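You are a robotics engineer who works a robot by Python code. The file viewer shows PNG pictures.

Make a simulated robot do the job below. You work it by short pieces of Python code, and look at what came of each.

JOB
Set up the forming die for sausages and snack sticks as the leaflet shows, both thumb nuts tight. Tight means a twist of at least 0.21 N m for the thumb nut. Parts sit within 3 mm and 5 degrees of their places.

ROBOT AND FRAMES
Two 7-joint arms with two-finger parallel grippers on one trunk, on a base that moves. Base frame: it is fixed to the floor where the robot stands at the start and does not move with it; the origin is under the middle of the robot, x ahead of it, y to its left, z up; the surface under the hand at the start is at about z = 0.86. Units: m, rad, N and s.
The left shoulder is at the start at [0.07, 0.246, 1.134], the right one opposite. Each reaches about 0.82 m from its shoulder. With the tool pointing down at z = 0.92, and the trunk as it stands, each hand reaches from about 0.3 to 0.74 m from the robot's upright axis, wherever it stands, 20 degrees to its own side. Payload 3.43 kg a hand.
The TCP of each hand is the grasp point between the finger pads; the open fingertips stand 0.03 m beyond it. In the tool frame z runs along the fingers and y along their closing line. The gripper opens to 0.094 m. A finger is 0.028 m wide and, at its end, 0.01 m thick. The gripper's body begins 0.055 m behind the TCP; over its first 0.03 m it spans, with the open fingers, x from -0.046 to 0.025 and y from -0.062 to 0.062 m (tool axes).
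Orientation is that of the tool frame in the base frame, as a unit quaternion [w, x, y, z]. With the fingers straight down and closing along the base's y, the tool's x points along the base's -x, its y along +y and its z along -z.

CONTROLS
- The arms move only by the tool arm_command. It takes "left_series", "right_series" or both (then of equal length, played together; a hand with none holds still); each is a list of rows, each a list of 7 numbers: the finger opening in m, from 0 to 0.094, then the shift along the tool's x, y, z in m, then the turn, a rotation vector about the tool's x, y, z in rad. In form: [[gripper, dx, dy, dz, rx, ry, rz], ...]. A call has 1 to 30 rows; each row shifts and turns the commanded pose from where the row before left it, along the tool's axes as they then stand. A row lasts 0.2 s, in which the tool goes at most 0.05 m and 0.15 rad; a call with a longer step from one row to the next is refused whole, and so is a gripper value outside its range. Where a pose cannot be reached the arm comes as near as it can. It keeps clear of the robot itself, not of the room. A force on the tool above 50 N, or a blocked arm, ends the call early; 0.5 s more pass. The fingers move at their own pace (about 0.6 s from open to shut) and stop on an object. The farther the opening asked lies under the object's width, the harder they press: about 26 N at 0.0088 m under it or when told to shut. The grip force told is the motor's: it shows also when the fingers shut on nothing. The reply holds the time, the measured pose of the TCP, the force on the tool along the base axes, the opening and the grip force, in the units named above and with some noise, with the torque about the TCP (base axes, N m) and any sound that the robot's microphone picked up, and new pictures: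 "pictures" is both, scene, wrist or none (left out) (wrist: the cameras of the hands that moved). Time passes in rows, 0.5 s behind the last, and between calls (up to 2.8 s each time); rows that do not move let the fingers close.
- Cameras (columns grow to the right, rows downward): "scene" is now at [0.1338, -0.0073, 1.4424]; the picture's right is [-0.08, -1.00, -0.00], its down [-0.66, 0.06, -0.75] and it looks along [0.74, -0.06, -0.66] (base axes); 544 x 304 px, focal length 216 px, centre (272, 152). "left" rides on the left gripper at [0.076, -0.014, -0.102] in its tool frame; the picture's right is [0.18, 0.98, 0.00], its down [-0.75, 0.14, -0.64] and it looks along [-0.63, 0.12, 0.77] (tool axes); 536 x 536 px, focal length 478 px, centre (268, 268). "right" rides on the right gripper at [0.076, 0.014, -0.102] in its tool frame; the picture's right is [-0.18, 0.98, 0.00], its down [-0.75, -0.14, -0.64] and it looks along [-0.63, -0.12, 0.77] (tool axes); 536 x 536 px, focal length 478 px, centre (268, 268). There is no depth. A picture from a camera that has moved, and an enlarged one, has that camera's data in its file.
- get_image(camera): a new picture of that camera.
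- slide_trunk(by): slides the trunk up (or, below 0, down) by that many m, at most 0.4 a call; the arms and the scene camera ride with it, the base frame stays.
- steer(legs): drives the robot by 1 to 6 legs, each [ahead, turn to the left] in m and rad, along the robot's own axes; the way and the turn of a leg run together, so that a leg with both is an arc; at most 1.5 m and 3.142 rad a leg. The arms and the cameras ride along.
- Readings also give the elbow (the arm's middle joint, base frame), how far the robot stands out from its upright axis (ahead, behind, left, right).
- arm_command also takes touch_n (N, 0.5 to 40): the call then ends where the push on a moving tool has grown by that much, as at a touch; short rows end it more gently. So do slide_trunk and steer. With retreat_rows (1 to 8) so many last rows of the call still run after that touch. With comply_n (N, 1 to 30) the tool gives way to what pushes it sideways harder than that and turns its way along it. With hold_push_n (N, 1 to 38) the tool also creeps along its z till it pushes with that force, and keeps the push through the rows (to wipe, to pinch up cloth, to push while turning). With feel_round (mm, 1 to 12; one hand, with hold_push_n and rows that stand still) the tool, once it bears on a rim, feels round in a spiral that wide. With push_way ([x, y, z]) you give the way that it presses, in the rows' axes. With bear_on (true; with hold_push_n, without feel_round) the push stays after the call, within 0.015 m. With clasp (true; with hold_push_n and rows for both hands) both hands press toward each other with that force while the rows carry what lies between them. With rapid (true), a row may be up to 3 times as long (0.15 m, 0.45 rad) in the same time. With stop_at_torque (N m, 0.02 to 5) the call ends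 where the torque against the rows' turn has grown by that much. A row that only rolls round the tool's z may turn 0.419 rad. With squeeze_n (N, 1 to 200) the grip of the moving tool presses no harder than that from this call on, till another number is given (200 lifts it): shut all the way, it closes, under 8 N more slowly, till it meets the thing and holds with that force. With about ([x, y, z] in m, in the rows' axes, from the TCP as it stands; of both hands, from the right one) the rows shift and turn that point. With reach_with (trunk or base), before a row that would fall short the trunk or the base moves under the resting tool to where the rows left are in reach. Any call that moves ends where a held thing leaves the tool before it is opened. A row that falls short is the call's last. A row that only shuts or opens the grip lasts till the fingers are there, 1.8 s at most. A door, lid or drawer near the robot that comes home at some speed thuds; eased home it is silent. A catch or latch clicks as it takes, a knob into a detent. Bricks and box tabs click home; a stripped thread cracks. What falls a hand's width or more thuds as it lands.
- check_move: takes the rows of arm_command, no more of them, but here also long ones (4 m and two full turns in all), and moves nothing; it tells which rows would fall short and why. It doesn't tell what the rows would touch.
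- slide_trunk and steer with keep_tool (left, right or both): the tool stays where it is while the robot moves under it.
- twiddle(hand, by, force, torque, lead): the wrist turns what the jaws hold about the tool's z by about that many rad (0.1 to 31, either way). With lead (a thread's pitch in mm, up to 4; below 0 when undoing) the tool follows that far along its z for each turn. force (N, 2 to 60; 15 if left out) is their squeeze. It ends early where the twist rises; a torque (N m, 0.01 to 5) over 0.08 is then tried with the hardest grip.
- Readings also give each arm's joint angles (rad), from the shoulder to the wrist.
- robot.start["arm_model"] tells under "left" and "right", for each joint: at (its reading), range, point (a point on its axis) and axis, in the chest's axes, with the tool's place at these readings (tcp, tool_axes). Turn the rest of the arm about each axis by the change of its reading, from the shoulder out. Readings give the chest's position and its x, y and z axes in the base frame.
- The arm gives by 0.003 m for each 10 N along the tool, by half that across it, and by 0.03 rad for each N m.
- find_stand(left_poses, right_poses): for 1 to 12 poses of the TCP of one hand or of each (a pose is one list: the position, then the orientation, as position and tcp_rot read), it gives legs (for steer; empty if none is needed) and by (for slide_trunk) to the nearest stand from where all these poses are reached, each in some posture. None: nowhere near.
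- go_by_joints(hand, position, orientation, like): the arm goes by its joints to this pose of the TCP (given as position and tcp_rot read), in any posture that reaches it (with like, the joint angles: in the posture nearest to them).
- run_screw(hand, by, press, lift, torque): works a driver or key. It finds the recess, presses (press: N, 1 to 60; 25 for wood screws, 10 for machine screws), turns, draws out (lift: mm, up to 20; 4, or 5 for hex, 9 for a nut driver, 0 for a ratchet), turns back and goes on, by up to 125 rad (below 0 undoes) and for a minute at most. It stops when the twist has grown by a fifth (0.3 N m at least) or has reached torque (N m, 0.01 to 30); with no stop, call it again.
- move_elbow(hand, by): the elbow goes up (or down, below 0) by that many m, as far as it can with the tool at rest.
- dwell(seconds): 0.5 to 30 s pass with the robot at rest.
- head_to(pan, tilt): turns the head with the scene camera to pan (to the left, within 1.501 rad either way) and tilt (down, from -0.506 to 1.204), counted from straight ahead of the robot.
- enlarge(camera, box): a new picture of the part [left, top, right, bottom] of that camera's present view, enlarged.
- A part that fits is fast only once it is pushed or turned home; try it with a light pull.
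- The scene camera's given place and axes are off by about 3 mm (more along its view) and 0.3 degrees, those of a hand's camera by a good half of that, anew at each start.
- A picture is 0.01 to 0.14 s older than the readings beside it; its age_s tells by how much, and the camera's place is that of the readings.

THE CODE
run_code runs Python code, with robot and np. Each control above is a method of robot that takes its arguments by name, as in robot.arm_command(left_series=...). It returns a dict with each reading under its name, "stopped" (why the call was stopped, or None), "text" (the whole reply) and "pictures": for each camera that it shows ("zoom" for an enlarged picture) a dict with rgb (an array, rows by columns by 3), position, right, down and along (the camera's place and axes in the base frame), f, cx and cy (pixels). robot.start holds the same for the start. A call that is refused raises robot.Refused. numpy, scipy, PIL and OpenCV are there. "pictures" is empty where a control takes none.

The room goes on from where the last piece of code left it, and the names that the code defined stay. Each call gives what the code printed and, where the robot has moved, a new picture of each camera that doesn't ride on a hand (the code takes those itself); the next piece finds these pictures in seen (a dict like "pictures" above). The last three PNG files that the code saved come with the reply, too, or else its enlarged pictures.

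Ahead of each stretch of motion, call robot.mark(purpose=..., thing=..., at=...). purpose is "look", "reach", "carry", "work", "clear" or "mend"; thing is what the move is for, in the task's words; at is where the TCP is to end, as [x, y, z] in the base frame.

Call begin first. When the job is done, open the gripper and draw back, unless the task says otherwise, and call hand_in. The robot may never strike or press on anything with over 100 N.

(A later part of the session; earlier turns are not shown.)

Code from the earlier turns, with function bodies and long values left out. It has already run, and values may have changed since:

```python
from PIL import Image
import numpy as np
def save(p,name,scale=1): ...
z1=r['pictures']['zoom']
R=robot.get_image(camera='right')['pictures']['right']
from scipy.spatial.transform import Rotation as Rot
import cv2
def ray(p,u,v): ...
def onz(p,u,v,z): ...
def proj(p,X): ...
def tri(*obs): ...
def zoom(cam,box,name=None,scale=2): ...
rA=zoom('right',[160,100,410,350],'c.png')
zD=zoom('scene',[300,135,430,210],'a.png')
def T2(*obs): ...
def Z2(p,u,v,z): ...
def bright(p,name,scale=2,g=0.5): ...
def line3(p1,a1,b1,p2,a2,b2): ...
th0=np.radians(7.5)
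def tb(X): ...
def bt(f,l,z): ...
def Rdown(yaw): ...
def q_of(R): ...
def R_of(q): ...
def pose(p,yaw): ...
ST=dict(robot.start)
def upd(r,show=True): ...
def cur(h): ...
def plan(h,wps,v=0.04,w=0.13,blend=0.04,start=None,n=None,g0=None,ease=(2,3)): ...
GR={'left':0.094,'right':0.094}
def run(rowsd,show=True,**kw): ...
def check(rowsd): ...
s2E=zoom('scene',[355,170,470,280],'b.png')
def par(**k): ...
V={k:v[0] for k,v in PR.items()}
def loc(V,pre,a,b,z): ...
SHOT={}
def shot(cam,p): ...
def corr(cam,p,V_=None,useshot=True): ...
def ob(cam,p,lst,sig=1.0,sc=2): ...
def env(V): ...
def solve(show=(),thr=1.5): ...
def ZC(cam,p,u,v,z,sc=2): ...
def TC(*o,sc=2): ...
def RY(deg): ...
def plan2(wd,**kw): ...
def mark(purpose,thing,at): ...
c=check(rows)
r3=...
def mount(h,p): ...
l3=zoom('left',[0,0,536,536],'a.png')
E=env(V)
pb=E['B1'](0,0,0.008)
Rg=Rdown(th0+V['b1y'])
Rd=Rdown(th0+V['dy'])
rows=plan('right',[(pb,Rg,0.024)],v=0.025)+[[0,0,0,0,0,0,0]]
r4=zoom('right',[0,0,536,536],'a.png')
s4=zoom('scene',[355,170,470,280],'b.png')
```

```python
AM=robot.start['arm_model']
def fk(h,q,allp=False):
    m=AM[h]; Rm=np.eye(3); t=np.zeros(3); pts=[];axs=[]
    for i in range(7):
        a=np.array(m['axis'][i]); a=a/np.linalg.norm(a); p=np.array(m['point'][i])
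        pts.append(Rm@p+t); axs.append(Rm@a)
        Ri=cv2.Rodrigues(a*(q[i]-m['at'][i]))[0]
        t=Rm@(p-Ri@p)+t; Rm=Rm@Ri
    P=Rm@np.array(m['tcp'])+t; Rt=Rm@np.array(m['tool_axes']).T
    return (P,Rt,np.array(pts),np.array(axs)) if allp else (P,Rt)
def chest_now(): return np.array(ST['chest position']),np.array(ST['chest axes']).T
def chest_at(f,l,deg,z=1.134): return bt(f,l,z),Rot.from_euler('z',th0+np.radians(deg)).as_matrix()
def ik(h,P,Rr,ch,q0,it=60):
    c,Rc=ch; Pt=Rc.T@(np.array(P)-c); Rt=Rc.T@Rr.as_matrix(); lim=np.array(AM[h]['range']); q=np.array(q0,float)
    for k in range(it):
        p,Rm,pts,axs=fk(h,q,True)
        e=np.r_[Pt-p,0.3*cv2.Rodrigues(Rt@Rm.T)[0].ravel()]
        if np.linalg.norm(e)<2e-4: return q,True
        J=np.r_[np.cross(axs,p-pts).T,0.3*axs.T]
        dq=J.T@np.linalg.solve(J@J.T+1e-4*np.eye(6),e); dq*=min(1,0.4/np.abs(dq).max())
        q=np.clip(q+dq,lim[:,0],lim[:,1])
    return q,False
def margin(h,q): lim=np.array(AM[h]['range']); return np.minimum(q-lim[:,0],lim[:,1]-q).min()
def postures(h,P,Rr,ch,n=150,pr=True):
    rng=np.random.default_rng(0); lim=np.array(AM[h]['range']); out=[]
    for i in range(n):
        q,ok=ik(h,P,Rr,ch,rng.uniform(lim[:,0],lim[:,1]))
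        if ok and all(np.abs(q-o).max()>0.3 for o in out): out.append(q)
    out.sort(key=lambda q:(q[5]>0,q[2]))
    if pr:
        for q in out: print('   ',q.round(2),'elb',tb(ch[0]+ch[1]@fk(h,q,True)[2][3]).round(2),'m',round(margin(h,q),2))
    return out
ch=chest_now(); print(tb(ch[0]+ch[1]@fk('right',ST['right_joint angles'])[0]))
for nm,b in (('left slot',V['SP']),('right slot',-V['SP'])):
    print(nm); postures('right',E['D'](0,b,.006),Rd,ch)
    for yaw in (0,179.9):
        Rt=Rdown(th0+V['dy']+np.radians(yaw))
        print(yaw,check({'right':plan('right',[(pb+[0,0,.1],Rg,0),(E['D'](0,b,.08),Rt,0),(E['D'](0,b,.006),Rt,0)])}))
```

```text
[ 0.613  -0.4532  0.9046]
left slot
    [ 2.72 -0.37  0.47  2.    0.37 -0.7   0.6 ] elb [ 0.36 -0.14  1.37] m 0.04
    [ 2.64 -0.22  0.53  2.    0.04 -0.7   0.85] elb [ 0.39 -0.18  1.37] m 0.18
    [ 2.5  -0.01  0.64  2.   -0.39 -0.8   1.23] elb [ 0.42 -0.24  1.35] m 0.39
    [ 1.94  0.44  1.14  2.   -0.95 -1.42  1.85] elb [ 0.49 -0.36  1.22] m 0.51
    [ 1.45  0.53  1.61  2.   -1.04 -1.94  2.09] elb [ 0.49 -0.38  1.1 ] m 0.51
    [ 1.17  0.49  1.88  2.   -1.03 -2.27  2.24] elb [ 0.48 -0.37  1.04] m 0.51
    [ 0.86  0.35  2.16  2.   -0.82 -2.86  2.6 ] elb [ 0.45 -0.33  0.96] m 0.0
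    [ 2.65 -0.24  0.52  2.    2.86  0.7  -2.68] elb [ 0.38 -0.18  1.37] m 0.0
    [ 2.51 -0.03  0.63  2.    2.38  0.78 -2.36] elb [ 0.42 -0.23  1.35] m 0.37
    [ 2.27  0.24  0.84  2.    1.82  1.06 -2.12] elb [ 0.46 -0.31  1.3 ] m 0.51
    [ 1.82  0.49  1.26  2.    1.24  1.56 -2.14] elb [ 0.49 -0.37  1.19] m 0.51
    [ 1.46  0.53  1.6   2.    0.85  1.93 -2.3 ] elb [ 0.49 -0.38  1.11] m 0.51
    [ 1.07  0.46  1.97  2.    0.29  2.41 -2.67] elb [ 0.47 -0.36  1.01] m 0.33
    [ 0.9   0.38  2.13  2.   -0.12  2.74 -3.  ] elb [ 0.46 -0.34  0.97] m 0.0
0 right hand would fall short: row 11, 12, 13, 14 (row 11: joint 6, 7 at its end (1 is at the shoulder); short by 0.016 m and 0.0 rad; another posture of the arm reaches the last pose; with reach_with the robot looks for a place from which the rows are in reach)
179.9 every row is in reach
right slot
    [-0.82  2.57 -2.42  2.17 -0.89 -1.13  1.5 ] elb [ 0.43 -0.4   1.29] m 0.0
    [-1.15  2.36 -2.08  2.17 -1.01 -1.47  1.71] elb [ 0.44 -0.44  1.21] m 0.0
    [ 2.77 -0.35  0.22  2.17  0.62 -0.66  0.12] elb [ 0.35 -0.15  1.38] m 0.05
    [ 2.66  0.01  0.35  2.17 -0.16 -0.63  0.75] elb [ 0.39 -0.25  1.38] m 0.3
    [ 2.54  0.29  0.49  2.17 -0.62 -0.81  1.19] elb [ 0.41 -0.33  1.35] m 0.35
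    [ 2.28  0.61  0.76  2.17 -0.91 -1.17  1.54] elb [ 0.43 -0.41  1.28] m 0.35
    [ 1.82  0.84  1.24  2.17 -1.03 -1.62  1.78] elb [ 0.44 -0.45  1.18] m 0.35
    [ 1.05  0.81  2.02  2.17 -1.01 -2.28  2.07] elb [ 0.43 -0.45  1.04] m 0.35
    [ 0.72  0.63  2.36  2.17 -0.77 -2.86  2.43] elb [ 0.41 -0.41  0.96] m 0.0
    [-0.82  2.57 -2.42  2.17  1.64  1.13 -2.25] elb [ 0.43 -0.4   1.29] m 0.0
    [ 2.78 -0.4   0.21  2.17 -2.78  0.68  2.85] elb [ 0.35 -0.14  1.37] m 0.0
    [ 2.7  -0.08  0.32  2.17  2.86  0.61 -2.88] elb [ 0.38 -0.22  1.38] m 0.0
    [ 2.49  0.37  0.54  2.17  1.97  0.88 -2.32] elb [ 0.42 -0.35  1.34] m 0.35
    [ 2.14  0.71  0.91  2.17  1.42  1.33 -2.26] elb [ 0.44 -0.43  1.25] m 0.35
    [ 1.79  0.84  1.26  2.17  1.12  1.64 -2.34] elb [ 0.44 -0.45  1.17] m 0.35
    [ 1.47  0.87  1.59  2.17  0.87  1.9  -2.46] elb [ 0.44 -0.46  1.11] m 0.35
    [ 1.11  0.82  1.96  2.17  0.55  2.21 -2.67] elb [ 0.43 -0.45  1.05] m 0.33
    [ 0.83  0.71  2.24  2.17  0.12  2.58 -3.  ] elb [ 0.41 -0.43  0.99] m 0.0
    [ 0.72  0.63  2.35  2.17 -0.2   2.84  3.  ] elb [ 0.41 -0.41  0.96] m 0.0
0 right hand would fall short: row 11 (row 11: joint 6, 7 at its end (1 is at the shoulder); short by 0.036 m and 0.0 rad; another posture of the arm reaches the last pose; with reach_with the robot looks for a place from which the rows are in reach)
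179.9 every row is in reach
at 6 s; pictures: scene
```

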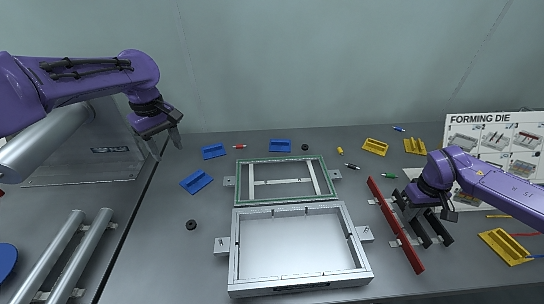

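```python
def check(rowsd):
    d={}
    for h,x in rowsd.items():
        while len(x)>30:
            y=[]
            for i in range(0,len(x),2):
                if i+1==len(x): y.append(x[i]); break
                Ra=Rot.from_rotvec(x[i][4:]); y.append([x[i+1][0]]+list(np.array(x[i][1:4])+Ra.apply(x[i+1][1:4]))+list((Ra*Rot.from_rotvec(x[i+1][4:])).as_rotvec()))
            x=y
        d[h+'_series']=[[float(a) for a in b] for b in x]
    return robot.check_move(**d)['text']
def go(rowsd,**kw):
    c=check(rowsd)
    if 'every row' not in c: raise RuntimeError(c)
    return run(rowsd,**kw)
def YD(deg): return Rdown(th0+V['dy']+np.radians(deg))
def UP(z): return np.array([0,0,z])
p0,R0=cur('right'); gz=0.9045-V['bz']
tgt=E['D'](0,V['SP'],0.005+V['bH']+gz)
mark('carry','black divider',E['D'](0,V['SP'],-V['FD']+V['bH']+gz))
w=[(p0+UP(.03),R0,0),(bt(.605,-.43,1.0),YD(20),0),(bt(.58,-.24,1.01),YD(100),0),(tgt+UP(.04),YD(176),0),(tgt,YD(180),0)]
rows=plan('right',w,v=0.035,w=0.148,blend=0.03); print(len(rows))
r=go({'right':rows})
r5=zoom('right',[0,0,536,536],'a.png'); print(mount('right',r5)[0], tb(tgt))
s5A=zoom('scene',[230,180,320,230],'b.png')
s5B=zoom('scene',[230,250,320,300],'c.png')
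```

```text
26
t 11.9 stopped None base [0.161, 0.0091, 0.129] chest [0.1597, 0.0096, 1.1343]
  left tb [0.7578 0.229  1.0831] rv [-0.36 -0.09 44.86] F [0.1, -0.1, 0.0] M [0.02, -0.02, -0.02] w 0.052 g 0.0 q [2.477, 0.119, 0.168, 1.223, 0.239, -1.51, 1.346] elb [0.43  0.266 1.342]
  right tb [ 0.5551 -0.05    0.9563] rv [  -0.17    0.19 -179.7 ] F [0.1, -0.3, -0.6] M [-0.02, 0.02, 0.02] w 0.0056 g 25.7 q [1.998, 0.473, 1.208, 2.007, 1.419, 1.517, 0.97] elb [ 0.48  -0.366  1.235]
  * right joints allow a turn about the tool's z of [2.094, -3.84]
[ 0.0759  0.0141 -0.1042] [ 0.5562 -0.0497  0.9569]
at 12 s; pictures: scene, a.png, b.png, c.png
```

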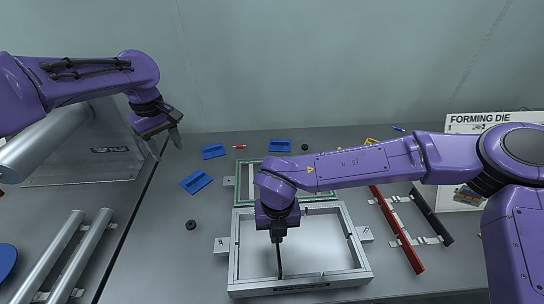

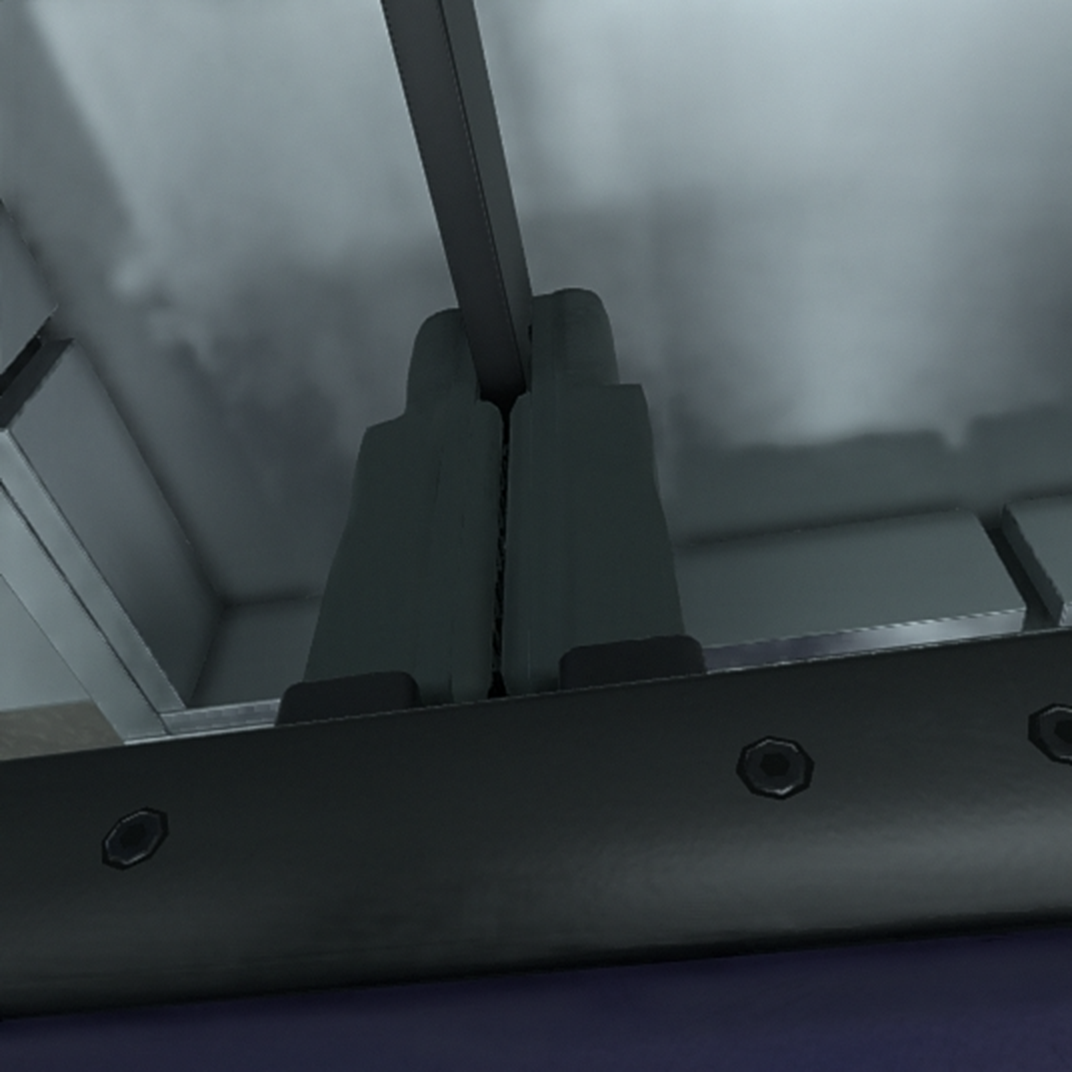

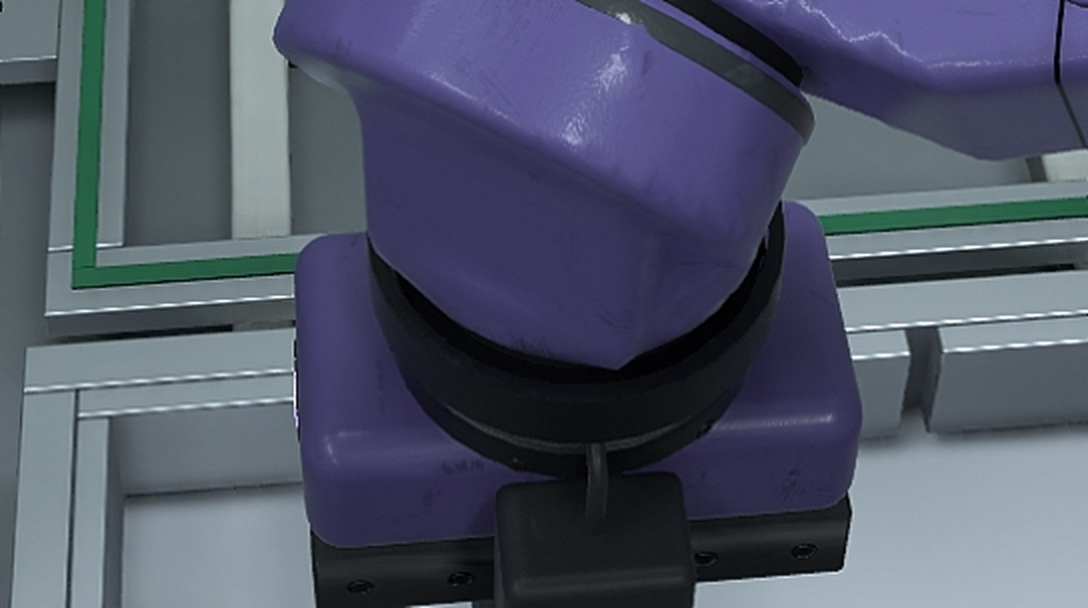

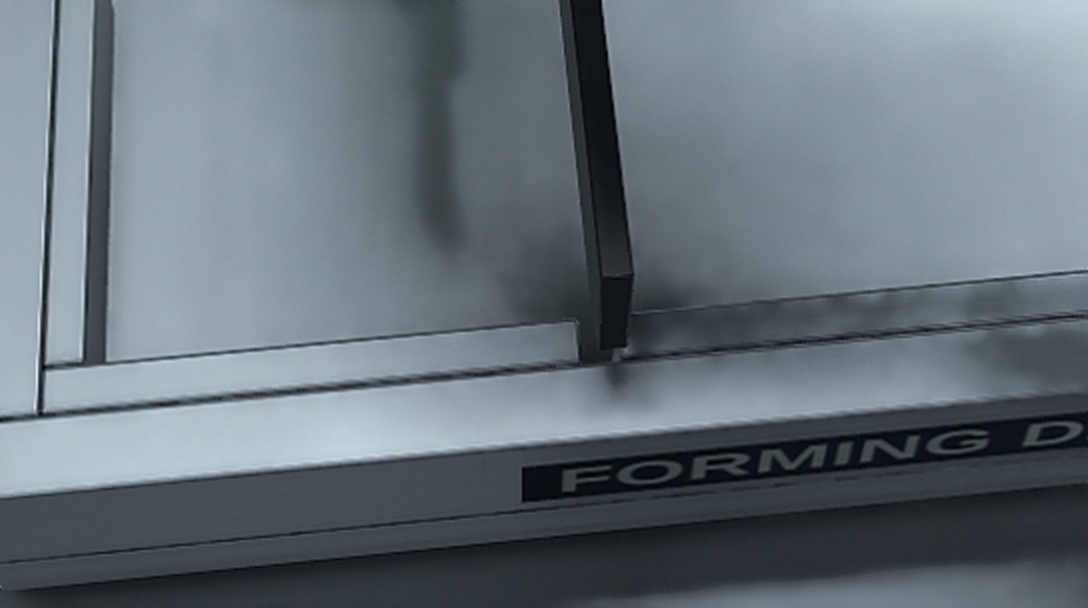

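```python
r5A=zoom('right',[0,200,190,390],'a.png')
r5B=zoom('right',[406,210,536,340],'b.png')
s5C=zoom('scene',[225,228,335,290],'c.png')
```

```text
at 12 s; pictures: a.png, b.png, c.png
```

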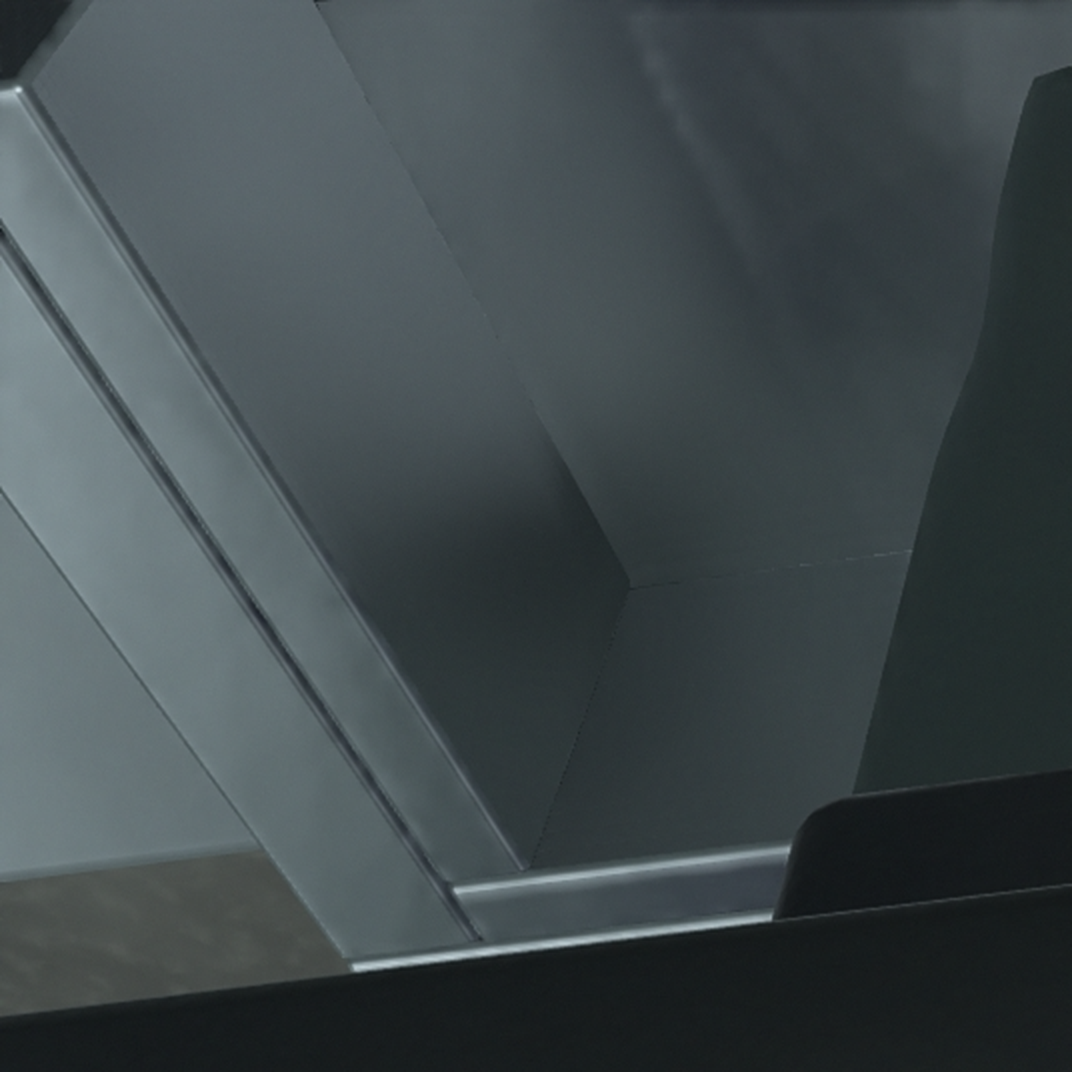

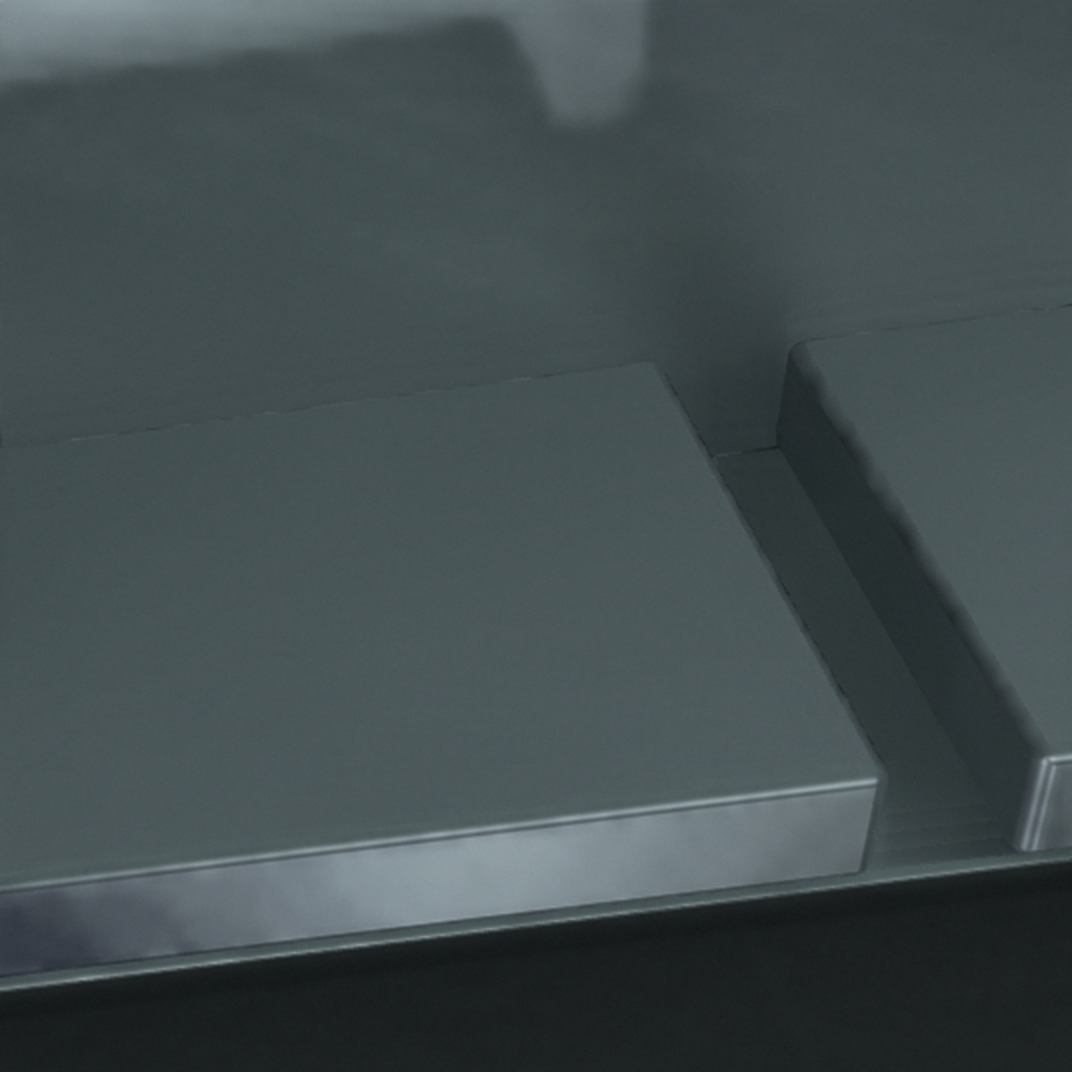

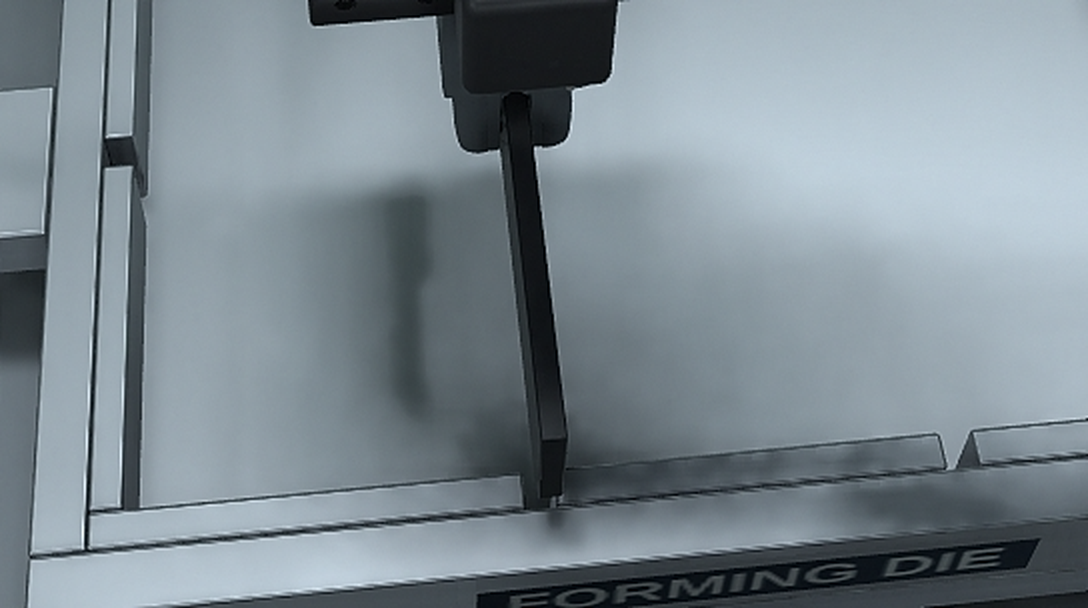

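```python
ob('right',r5A,[('D(-IW,IL,-FD)',631,588),('D(-IW,IL)',529,870),('D(-IW-SD,IL+SD)',481,943),('D(-SW,IL)',23,83)],2)
ob('right',r5B,[('D(-IW,-SP+SW)',886,775),('D(-IW,-SP-SW)',1037,755),('D(-IW,-SP+SW,-FD)',656,361),('D(-IW,-SP-SW,-FD)',792,342),('D(-IW-SD,-SP-SW,-FD)',777,447)],2.5)
ob('scene',s5C,[('D(-IW,IL)',122,508),('D(-IW-SD,IL+SD)',87,551),('D(SW,IL)',134,136),('D(-SW,IL)',133,166),('D(-IW,SP+SW)',521,474),('D(-IW,-SP+SW)',939,434),('D(-IW,-SP-SW)',972,430)])
ob('scene',s5A,[('D(OW,OL)',26,347),('D(IW,IL)',108,417),('D(IW,IL,-FD)',125,495),('D(IW,-SP+SW)',909,355),('D(IW,-SP-SW)',942,352),('F(-GW,GL)',71,289)])
ob('scene',s5B,[('D(-IW,SP+SW)',578,319),('D(-IW-SD,IL+SD)',41,414)])
ob('right',r4,[('@bolt1:0',685,136),('@bolt2:0',714,479),('B2(bN,-bt)',116,548),('B2(bN,bt)',152,541),('B2(-bN,-bt)',84,510)],1.5)
sd=solve(show=('df','dl','dy','dz','tz','bz','b1f','b1l','b1y','b2f','b2l','b2y','right_t0','right_t1','right_t2','right_r0','right_r1','right_r2'),thr=2.5)
for k,n in SHOT.items(): print(k[0],n,[round(V.get(f'{n}_{a}{i}',0)*1000,1) for a in 'tr' for i in range(3)])
E=env(V)
def indie(X):
    X=tb(X)-np.array([V['df'],V['dl'],V['dz']]); c,s=np.cos(V['dy']),np.sin(V['dy'])
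    return np.array([c*X[0]+s*X[1],-s*X[0]+c*X[1],X[2]])*1000
def ID(cam,p,u,v,z,sc=2): return indie(onz(corr(cam,p),u/sc,v/sc,z)).round(1)
zt=0.9563-gz
print('tcp',indie(cur('right')[0]))
print('scene top end',ID('scene',s5B,603,277,zt),ID('scene',s5B,632,275,zt),'bot',ID('scene',s5B,600,349,zt-V['bH']),ID('scene',s5B,627,347,zt-V['bH']))
print('scene mid',ID('scene',s5C,510,150,zt),ID('scene',s5C,533,148,zt))
print('hand',ID('right',r5,381,0,zt),ID('right',r5,441,0,zt),ID('right',r5,481,395,zt),ID('right',r5,525,390,zt),'bot',ID('right',r5,472,0,zt-V['bH']))
```

```text
res 8 right B2(bN,bt) [0.3 2.5]
  res 8 right B2(bN,-bt) [0.2 2.8]
  res 15 right B2(bN,bt) [-0.8 -2.5]
  res 21 right B1(bN,-bt) [0.4 2.7]
  res 23 right D(-IW,-SP-SW) [2.5 0.3]
  res 27 right B2(-bN,-bt) [ 2.6 -0.8]
rms 0.6310373790913624
df=556.6±0.3, dl=-97.6±0.4, dy=2.4±1.4, dz=911.9±1.5, tz=859.7±1.6, bz=897.1±1.6, b1f=613.0±0.5, b1l=-452.1±0.5, b1y=4.1±1.9, b2f=612.9±0.6, b2l=-512.0±0.6, b2y=6.4±2.5, right_t0=1.8±0.5, right_r0=2.3±1.4, right_t1=-1.3±1.0, right_r1=0.4±1.5, right_t2=1.9±1.2, right_r2=-0.9±1.3
scene s0 [np.float64(-0.1), np.float64(-0.1), np.float64(-0.1), np.float64(0.2), np.float64(-0.2), np.float64(-0.1)]
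left s1 [np.float64(0.4), np.float64(0.4), np.float64(-0.1), np.float64(-0.5), np.float64(0.8), np.float64(0.3)]
right s2 [np.float64(-0.5), np.float64(-0.4), np.float64(-0.1), np.float64(-0.4), np.float64(-0.5), np.float64(0.0)]
scene s3 [np.float64(0.1), np.float64(0.1), np.float64(0.2), np.float64(-0.1), np.float64(0.1), np.float64(-0.1)]
right s4 [np.float64(0.1), np.float64(-0.4), np.float64(-0.4), np.float64(0.7), np.float64(0.1), np.float64(1.0)]
left s5 [np.float64(-0.5), np.float64(-0.3), np.float64(0.0), np.float64(0.6), np.float64(-0.7), np.float64(0.0)]
right s6 [np.float64(0.1), np.float64(0.4), np.float64(0.5), np.float64(0.2), np.float64(0.3), np.float64(-0.6)]
right s7 [np.float64(0.1), np.float64(-0.0), np.float64(0.0), np.float64(-0.1), np.float64(-0.0), np.float64(-0.3)]
scene s8 [np.float64(-0.0), np.float64(0.1), np.float64(-0.1), np.float64(-0.1), np.float64(0.1), np.float64(0.1)]
right s9 [np.float64(0.3), np.float64(0.3), np.float64(0.1), np.float64(-0.1), np.float64(0.2), np.float64(-0.2)]
tcp [-1.3127 47.6385 44.3513]
scene top end [-90.1  49.4  37. ] [-90.2  44.3  37. ] bot [-90.9  49.3   4.5] [-91.   44.3   4.5]
scene mid [-25.8  50.   37. ] [-25.8  44.4  37. ]
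hand [56.9 51.  37. ] [55.8 45.1 37. ] [ 9.7 51.  37. ] [ 9.4 45.2 37. ] bot [49.5 45.   4.5]
at 12 s; pictures: none, as the robot has not moved
```

```python
def rel(h,steps,g=None):
    """steps: list of (df,dl,dz in mm[, yaw rad]) in table axes"""
    _,Rr=cur(h); rows=[]
    for s in steps:
        d=Rr.inv().apply(bt(*s[:3])/1000); rv=Rr.inv().apply([0,0,s[3]]) if len(s)>3 else np.zeros(3)
        rows.append([float(GR[h] if g is None else g)]+[float(x) for x in d]+[float(x) for x in rv]); Rr=Rr*Rot.from_rotvec(rv)
    return rows
r=run({'right':rel('right',[(0.6,1.3,-1.5,-0.004),(0,0,-2),(0,0,-3)]+[(0,0,-5)]*6+[(0,0,-2),(0,0,-1.5),(0,0,-1),(0,0,-1)])},touch_n=5)
print(indie(cur('right')[0]))
s6=zoom('scene',[225,228,335,290],'c.png')
```

```text
t 14.8 stopped None base [0.161, 0.0091, 0.129] chest [0.1594, 0.0097, 1.1343]
  left tb [0.7575 0.2293 1.0832] rv [-0.36 -0.09 44.86] F [-0.2, 0.3, 0.3] M [-0.01, 0.04, -0.03] w 0.052 g 0.0 q [2.477, 0.119, 0.168, 1.223, 0.239, -1.51, 1.346] elb [0.43  0.266 1.342]
  right tb [ 0.5556 -0.049   0.9174] rv [   0.37    0.16 -179.7 ] F [-0.8, -1.2, 2.8] M [0.0, -0.29, -0.07] w 0.0056 g 26.0 q [1.925, 0.447, 1.159, 2.002, 1.353, 1.44, 1.033] elb [ 0.488 -0.358  1.216]
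  * right joints allow a turn about the tool's z of [2.967, -4.014]
[-0.8824 48.5897  5.4513]
at 15 s; pictures: scene, c.png
```

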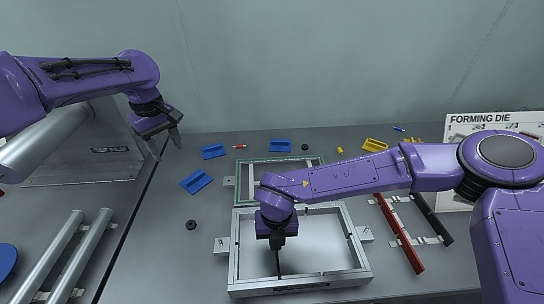

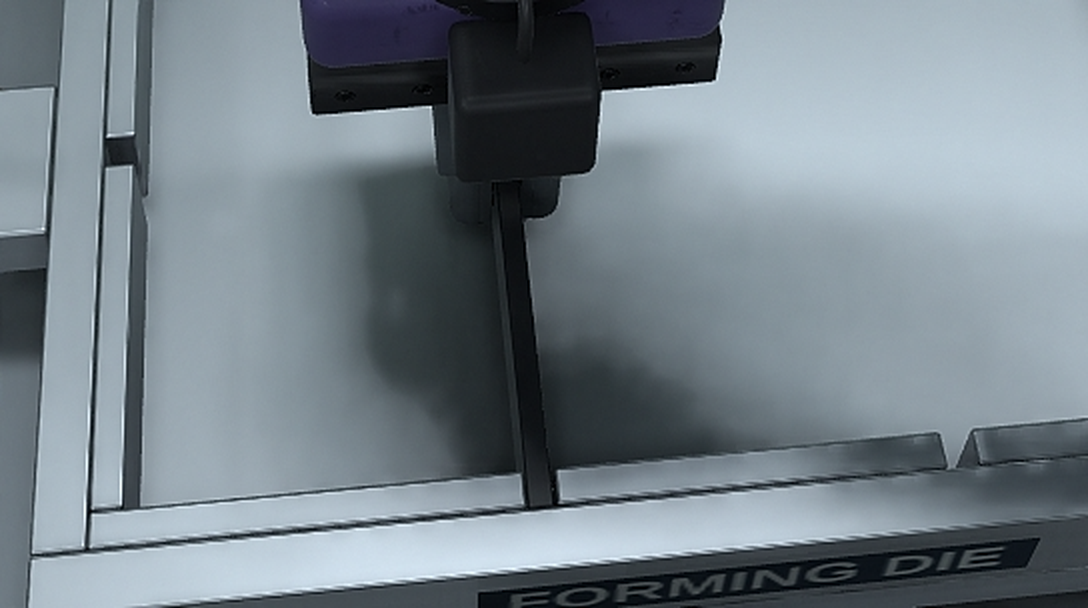

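```python
print('block',TC(('right',rA,243,622),('scene',s2E,699,363),('scene',zD,676,347)),TC(('right',rA,509,552),('scene',s2E,586,373),('scene',zD,552,369)))
def overlay(cam,p,segs,name,sc=2,col=(255,0,0)):
    im=cv2.resize(np.asarray(p['rgb']).astype('uint8'),None,fx=sc,fy=sc,interpolation=cv2.INTER_CUBIC); q=corr(cam,p)
    for a,b in segs:
        A=proj(q,a)*sc-.5;B=proj(q,b)*sc-.5
        cv2.line(im,tuple(int(x*16) for x in A),tuple(int(x*16) for x in B),col,1,cv2.LINE_AA,4)
    Image.fromarray(im).save(name)
import itertools
def boxsegs(f,lo,hi):
    out=[]
    for c in itertools.product((0,1),repeat=3):
        for k in range(3):
            if c[k]==0:
                d=list(c); d[k]=1
                out.append((f(*[(lo,hi)[c[i]][i] for i in range(3)]),f(*[(lo,hi)[d[i]][i] for i in range(3)])))
    return out
def camf(p): return lambda a,b,c: p['position']+a*p['right']+b*p['down']+c*p['along']
overlay('scene',s4,boxsegs(camf(r4),(-.021,-.021,-.028),(.021,.021,0)),'a.png')
overlay('scene',z1,boxsegs(camf(R),(-.021,-.021,-.028),(.021,.021,0)),'b.png')
```

```text
block (array([ 0.5453, -0.4991,  0.8835]), array([0.9, 1.5, 1.5])) (array([ 0.545 , -0.4404,  0.8839]), array([0.7, 1.4, 1.5]))
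at 15 s; pictures: a.png, b.png
```

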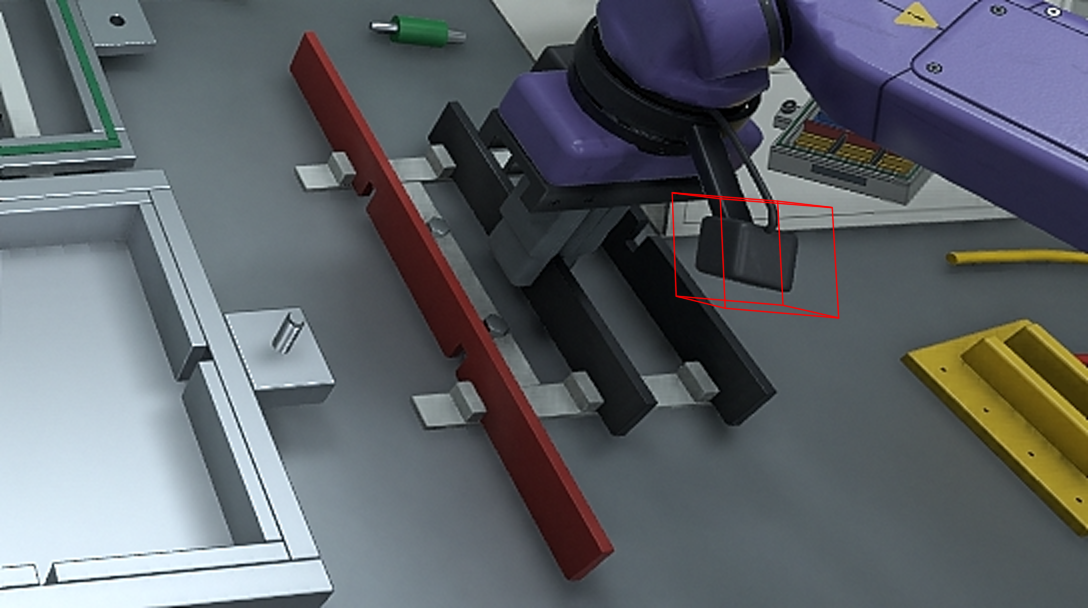

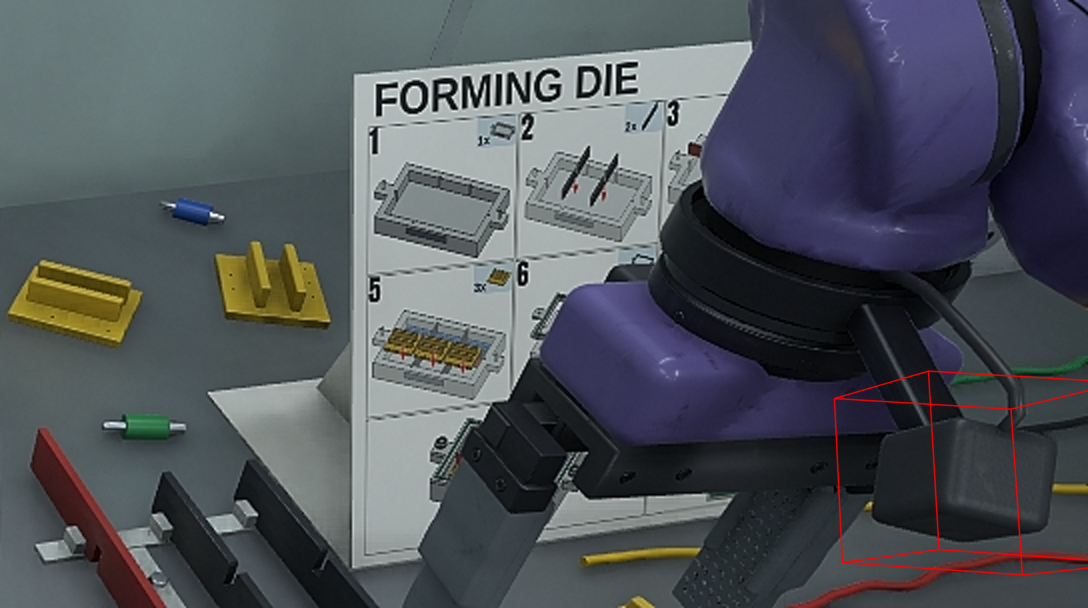

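```python
p0,R0=cur('right'); E=env(V)
mark('clear','black divider',p0+UP(.07))
pb=E['B2'](-.025,0,0.0075); Rg=Rdown(th0+V['b2y']+np.pi)
rows=[[0.022,0,0,0,0,0,0]]
r=run({'right':rows},show=False)
mark('reach','black divider',pb)
rows=plan('right',[(p0+UP(.085),R0,.024),(pb+UP(.09),Rg,.028),(pb+UP(.03),Rg,.028)],v=0.045,blend=0.045)
r=go({'right':rows})
r7=zoom('right',[0,0,536,536]); print(mount('right',r7)[0],tb(pb))
overlay('right',r7,boxsegs(E['B2'],(-V['bL'],-V['bt'],-V['bH']),(V['bL'],V['bt'],0)),'a.png')
s7=zoom('scene',[210,194,380,304],'b.png')
```

```text
t 19.2 stopped None base [0.161, 0.0091, 0.129] chest [0.1594, 0.0095, 1.1343]
  left tb [0.7575 0.2294 1.0831] rv [-0.36 -0.09 44.86] F [-0.7, -0.8, 0.0] M [0.03, 0.01, 0.0] w 0.052 g 0.0 q [2.477, 0.119, 0.168, 1.223, 0.239, -1.51, 1.346] elb [0.43  0.266 1.342]
  right tb [ 0.5867 -0.5107  0.9311] rv [  -0.14    0.55 -179.7 ] F [0.1, -0.3, 0.3] M [0.01, 0.04, -0.04] w 0.0278 g 0.1 q [2.456, 1.597, 0.667, 1.782, 0.946, 1.892, -0.421] elb [ 0.253 -0.544  1.126]
  * right joints allow a turn about the tool's z of [3.316, -2.443]
[ 0.0765  0.0145 -0.1031] [ 0.5879 -0.5122  0.9046]
at 19 s; pictures: scene, a.png, b.png
```

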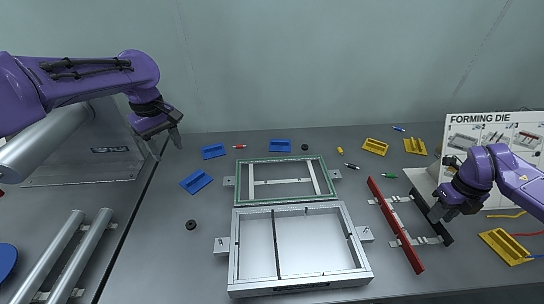

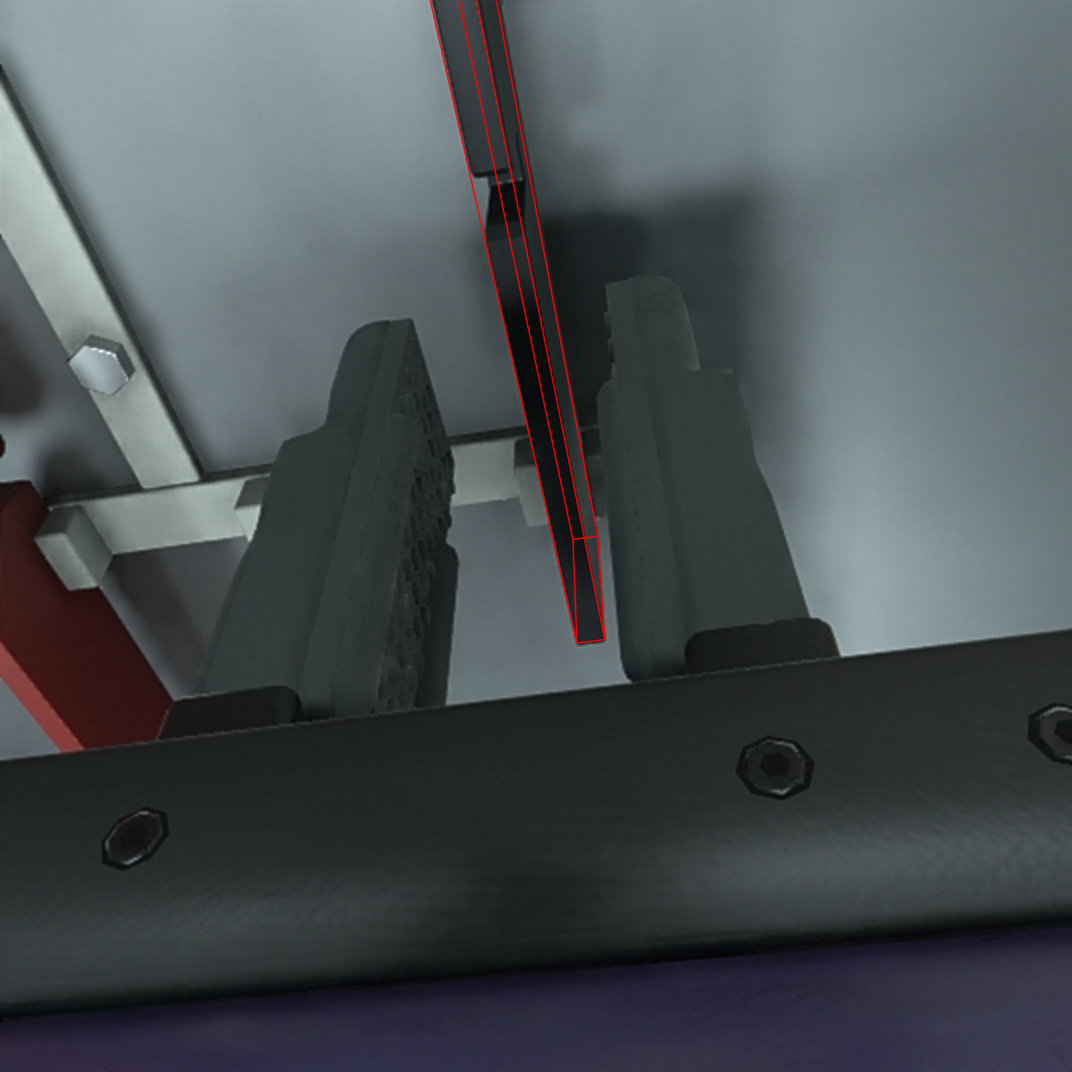

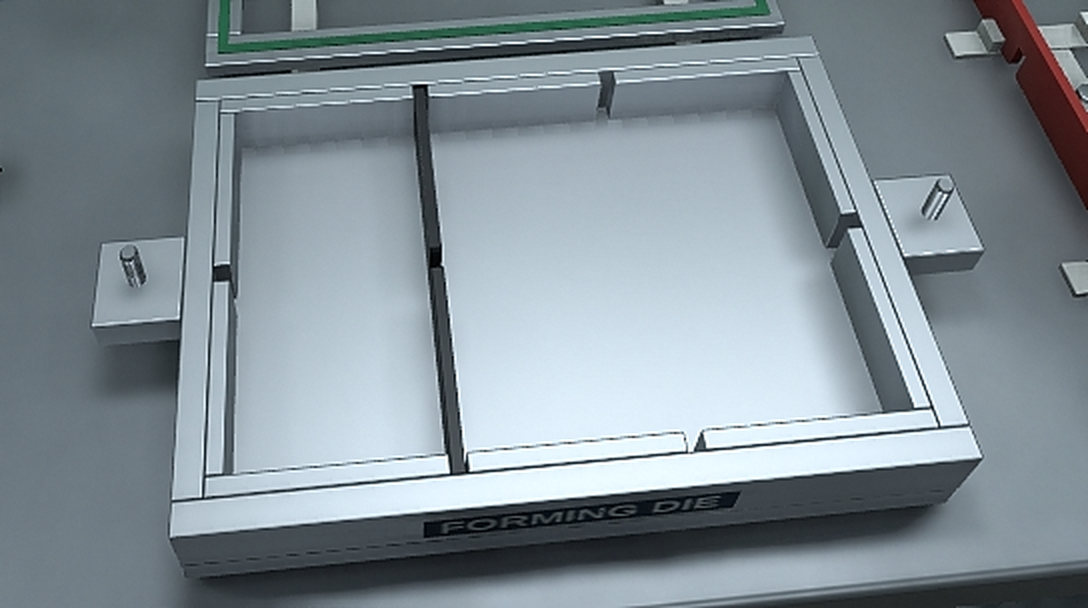

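```python
r=go({'right':plan('right',[(pb,Rg,0.02)],v=0.02)+[[0,0,0,0,0,0,0]]})
assert 0.004<ST['right_width']<0.007
p0,R0=cur('right'); gz=p0[2]-V['bz']; off=tb(p0)[0]-V['b2f']; print(gz,off)
tgt=E['D'](off,-V['SP'],0.005+V['bH']+gz)
mark('carry','black divider',tgt-UP(.04))
Rt=Rot.from_euler('z',V['dy']-V['b2y'])*R0
w=[(p0+UP(.045),R0,0),(p0+bt(-.005,.05,.095),R0,0),(tgt+UP(.045),Rt,0),(tgt,Rt,0)]
r=go({'right':plan('right',w,v=0.04,blend=0.03)})
print('tcp',indie(cur('right')[0]),indie(tgt))
r8=zoom('right',[0,0,536,536],'a.png')
s8A=zoom('scene',[270,185,360,235],'b.png')
s8B=zoom('scene',[275,238,365,288],'c.png')
```

```text
t 20.8 stopped None base [0.161, 0.0091, 0.129] chest [0.1595, 0.0098, 1.1343]
  left tb [0.7577 0.2297 1.083 ] rv [-0.36 -0.09 44.86] F [-0.4, -0.6, 0.0] M [-0.02, -0.04, 0.02] w 0.052 g 0.0 q [2.477, 0.119, 0.168, 1.223, 0.239, -1.51, 1.346] elb [0.432 0.265 1.341]
  right tb [ 0.5865 -0.5123  0.9065] rv [   0.34   -0.38 -179.82] F [0.5, 1.3, 0.8] M [0.02, -0.01, -0.03] w 0.0051 g 25.7 q [2.423, 1.592, 0.625, 1.777, 0.977, 1.784, -0.367] elb [ 0.254 -0.545  1.125]
  * right joints allow a turn about the tool's z of [3.316, -2.618]
0.009395453893433214 -0.026377634235140723
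t 24.3 stopped None base [0.161, 0.0091, 0.129] chest [0.1596, 0.0099, 1.1347]
  left tb [0.7578 0.2297 1.0829] rv [-0.36 -0.09 44.86] F [-0.4, 0.4, 0.7] M [0.01, -0.01, -0.01] w 0.052 g 0.0 q [2.475, 0.119, 0.168, 1.225, 0.237, -1.508, 1.344] elb [0.432 0.267 1.344]
  right tb [ 0.5299 -0.1471  0.9593] rv [  0.01   0.18 179.84] F [-0.1, 0.1, -0.8] M [-0.02, 0.02, -0.02] w 0.0051 g 26.0 q [2.117, 0.827, 1.082, 2.265, 1.36, 1.541, 0.864] elb [ 0.42  -0.45   1.232]
  * right joints allow a turn about the tool's z of [2.967, -3.84]
tcp [-26.7444 -49.4423  47.3513] [-26.3776 -48.7949  46.9142]
at 24 s; pictures: scene, a.png, b.png, c.png
```

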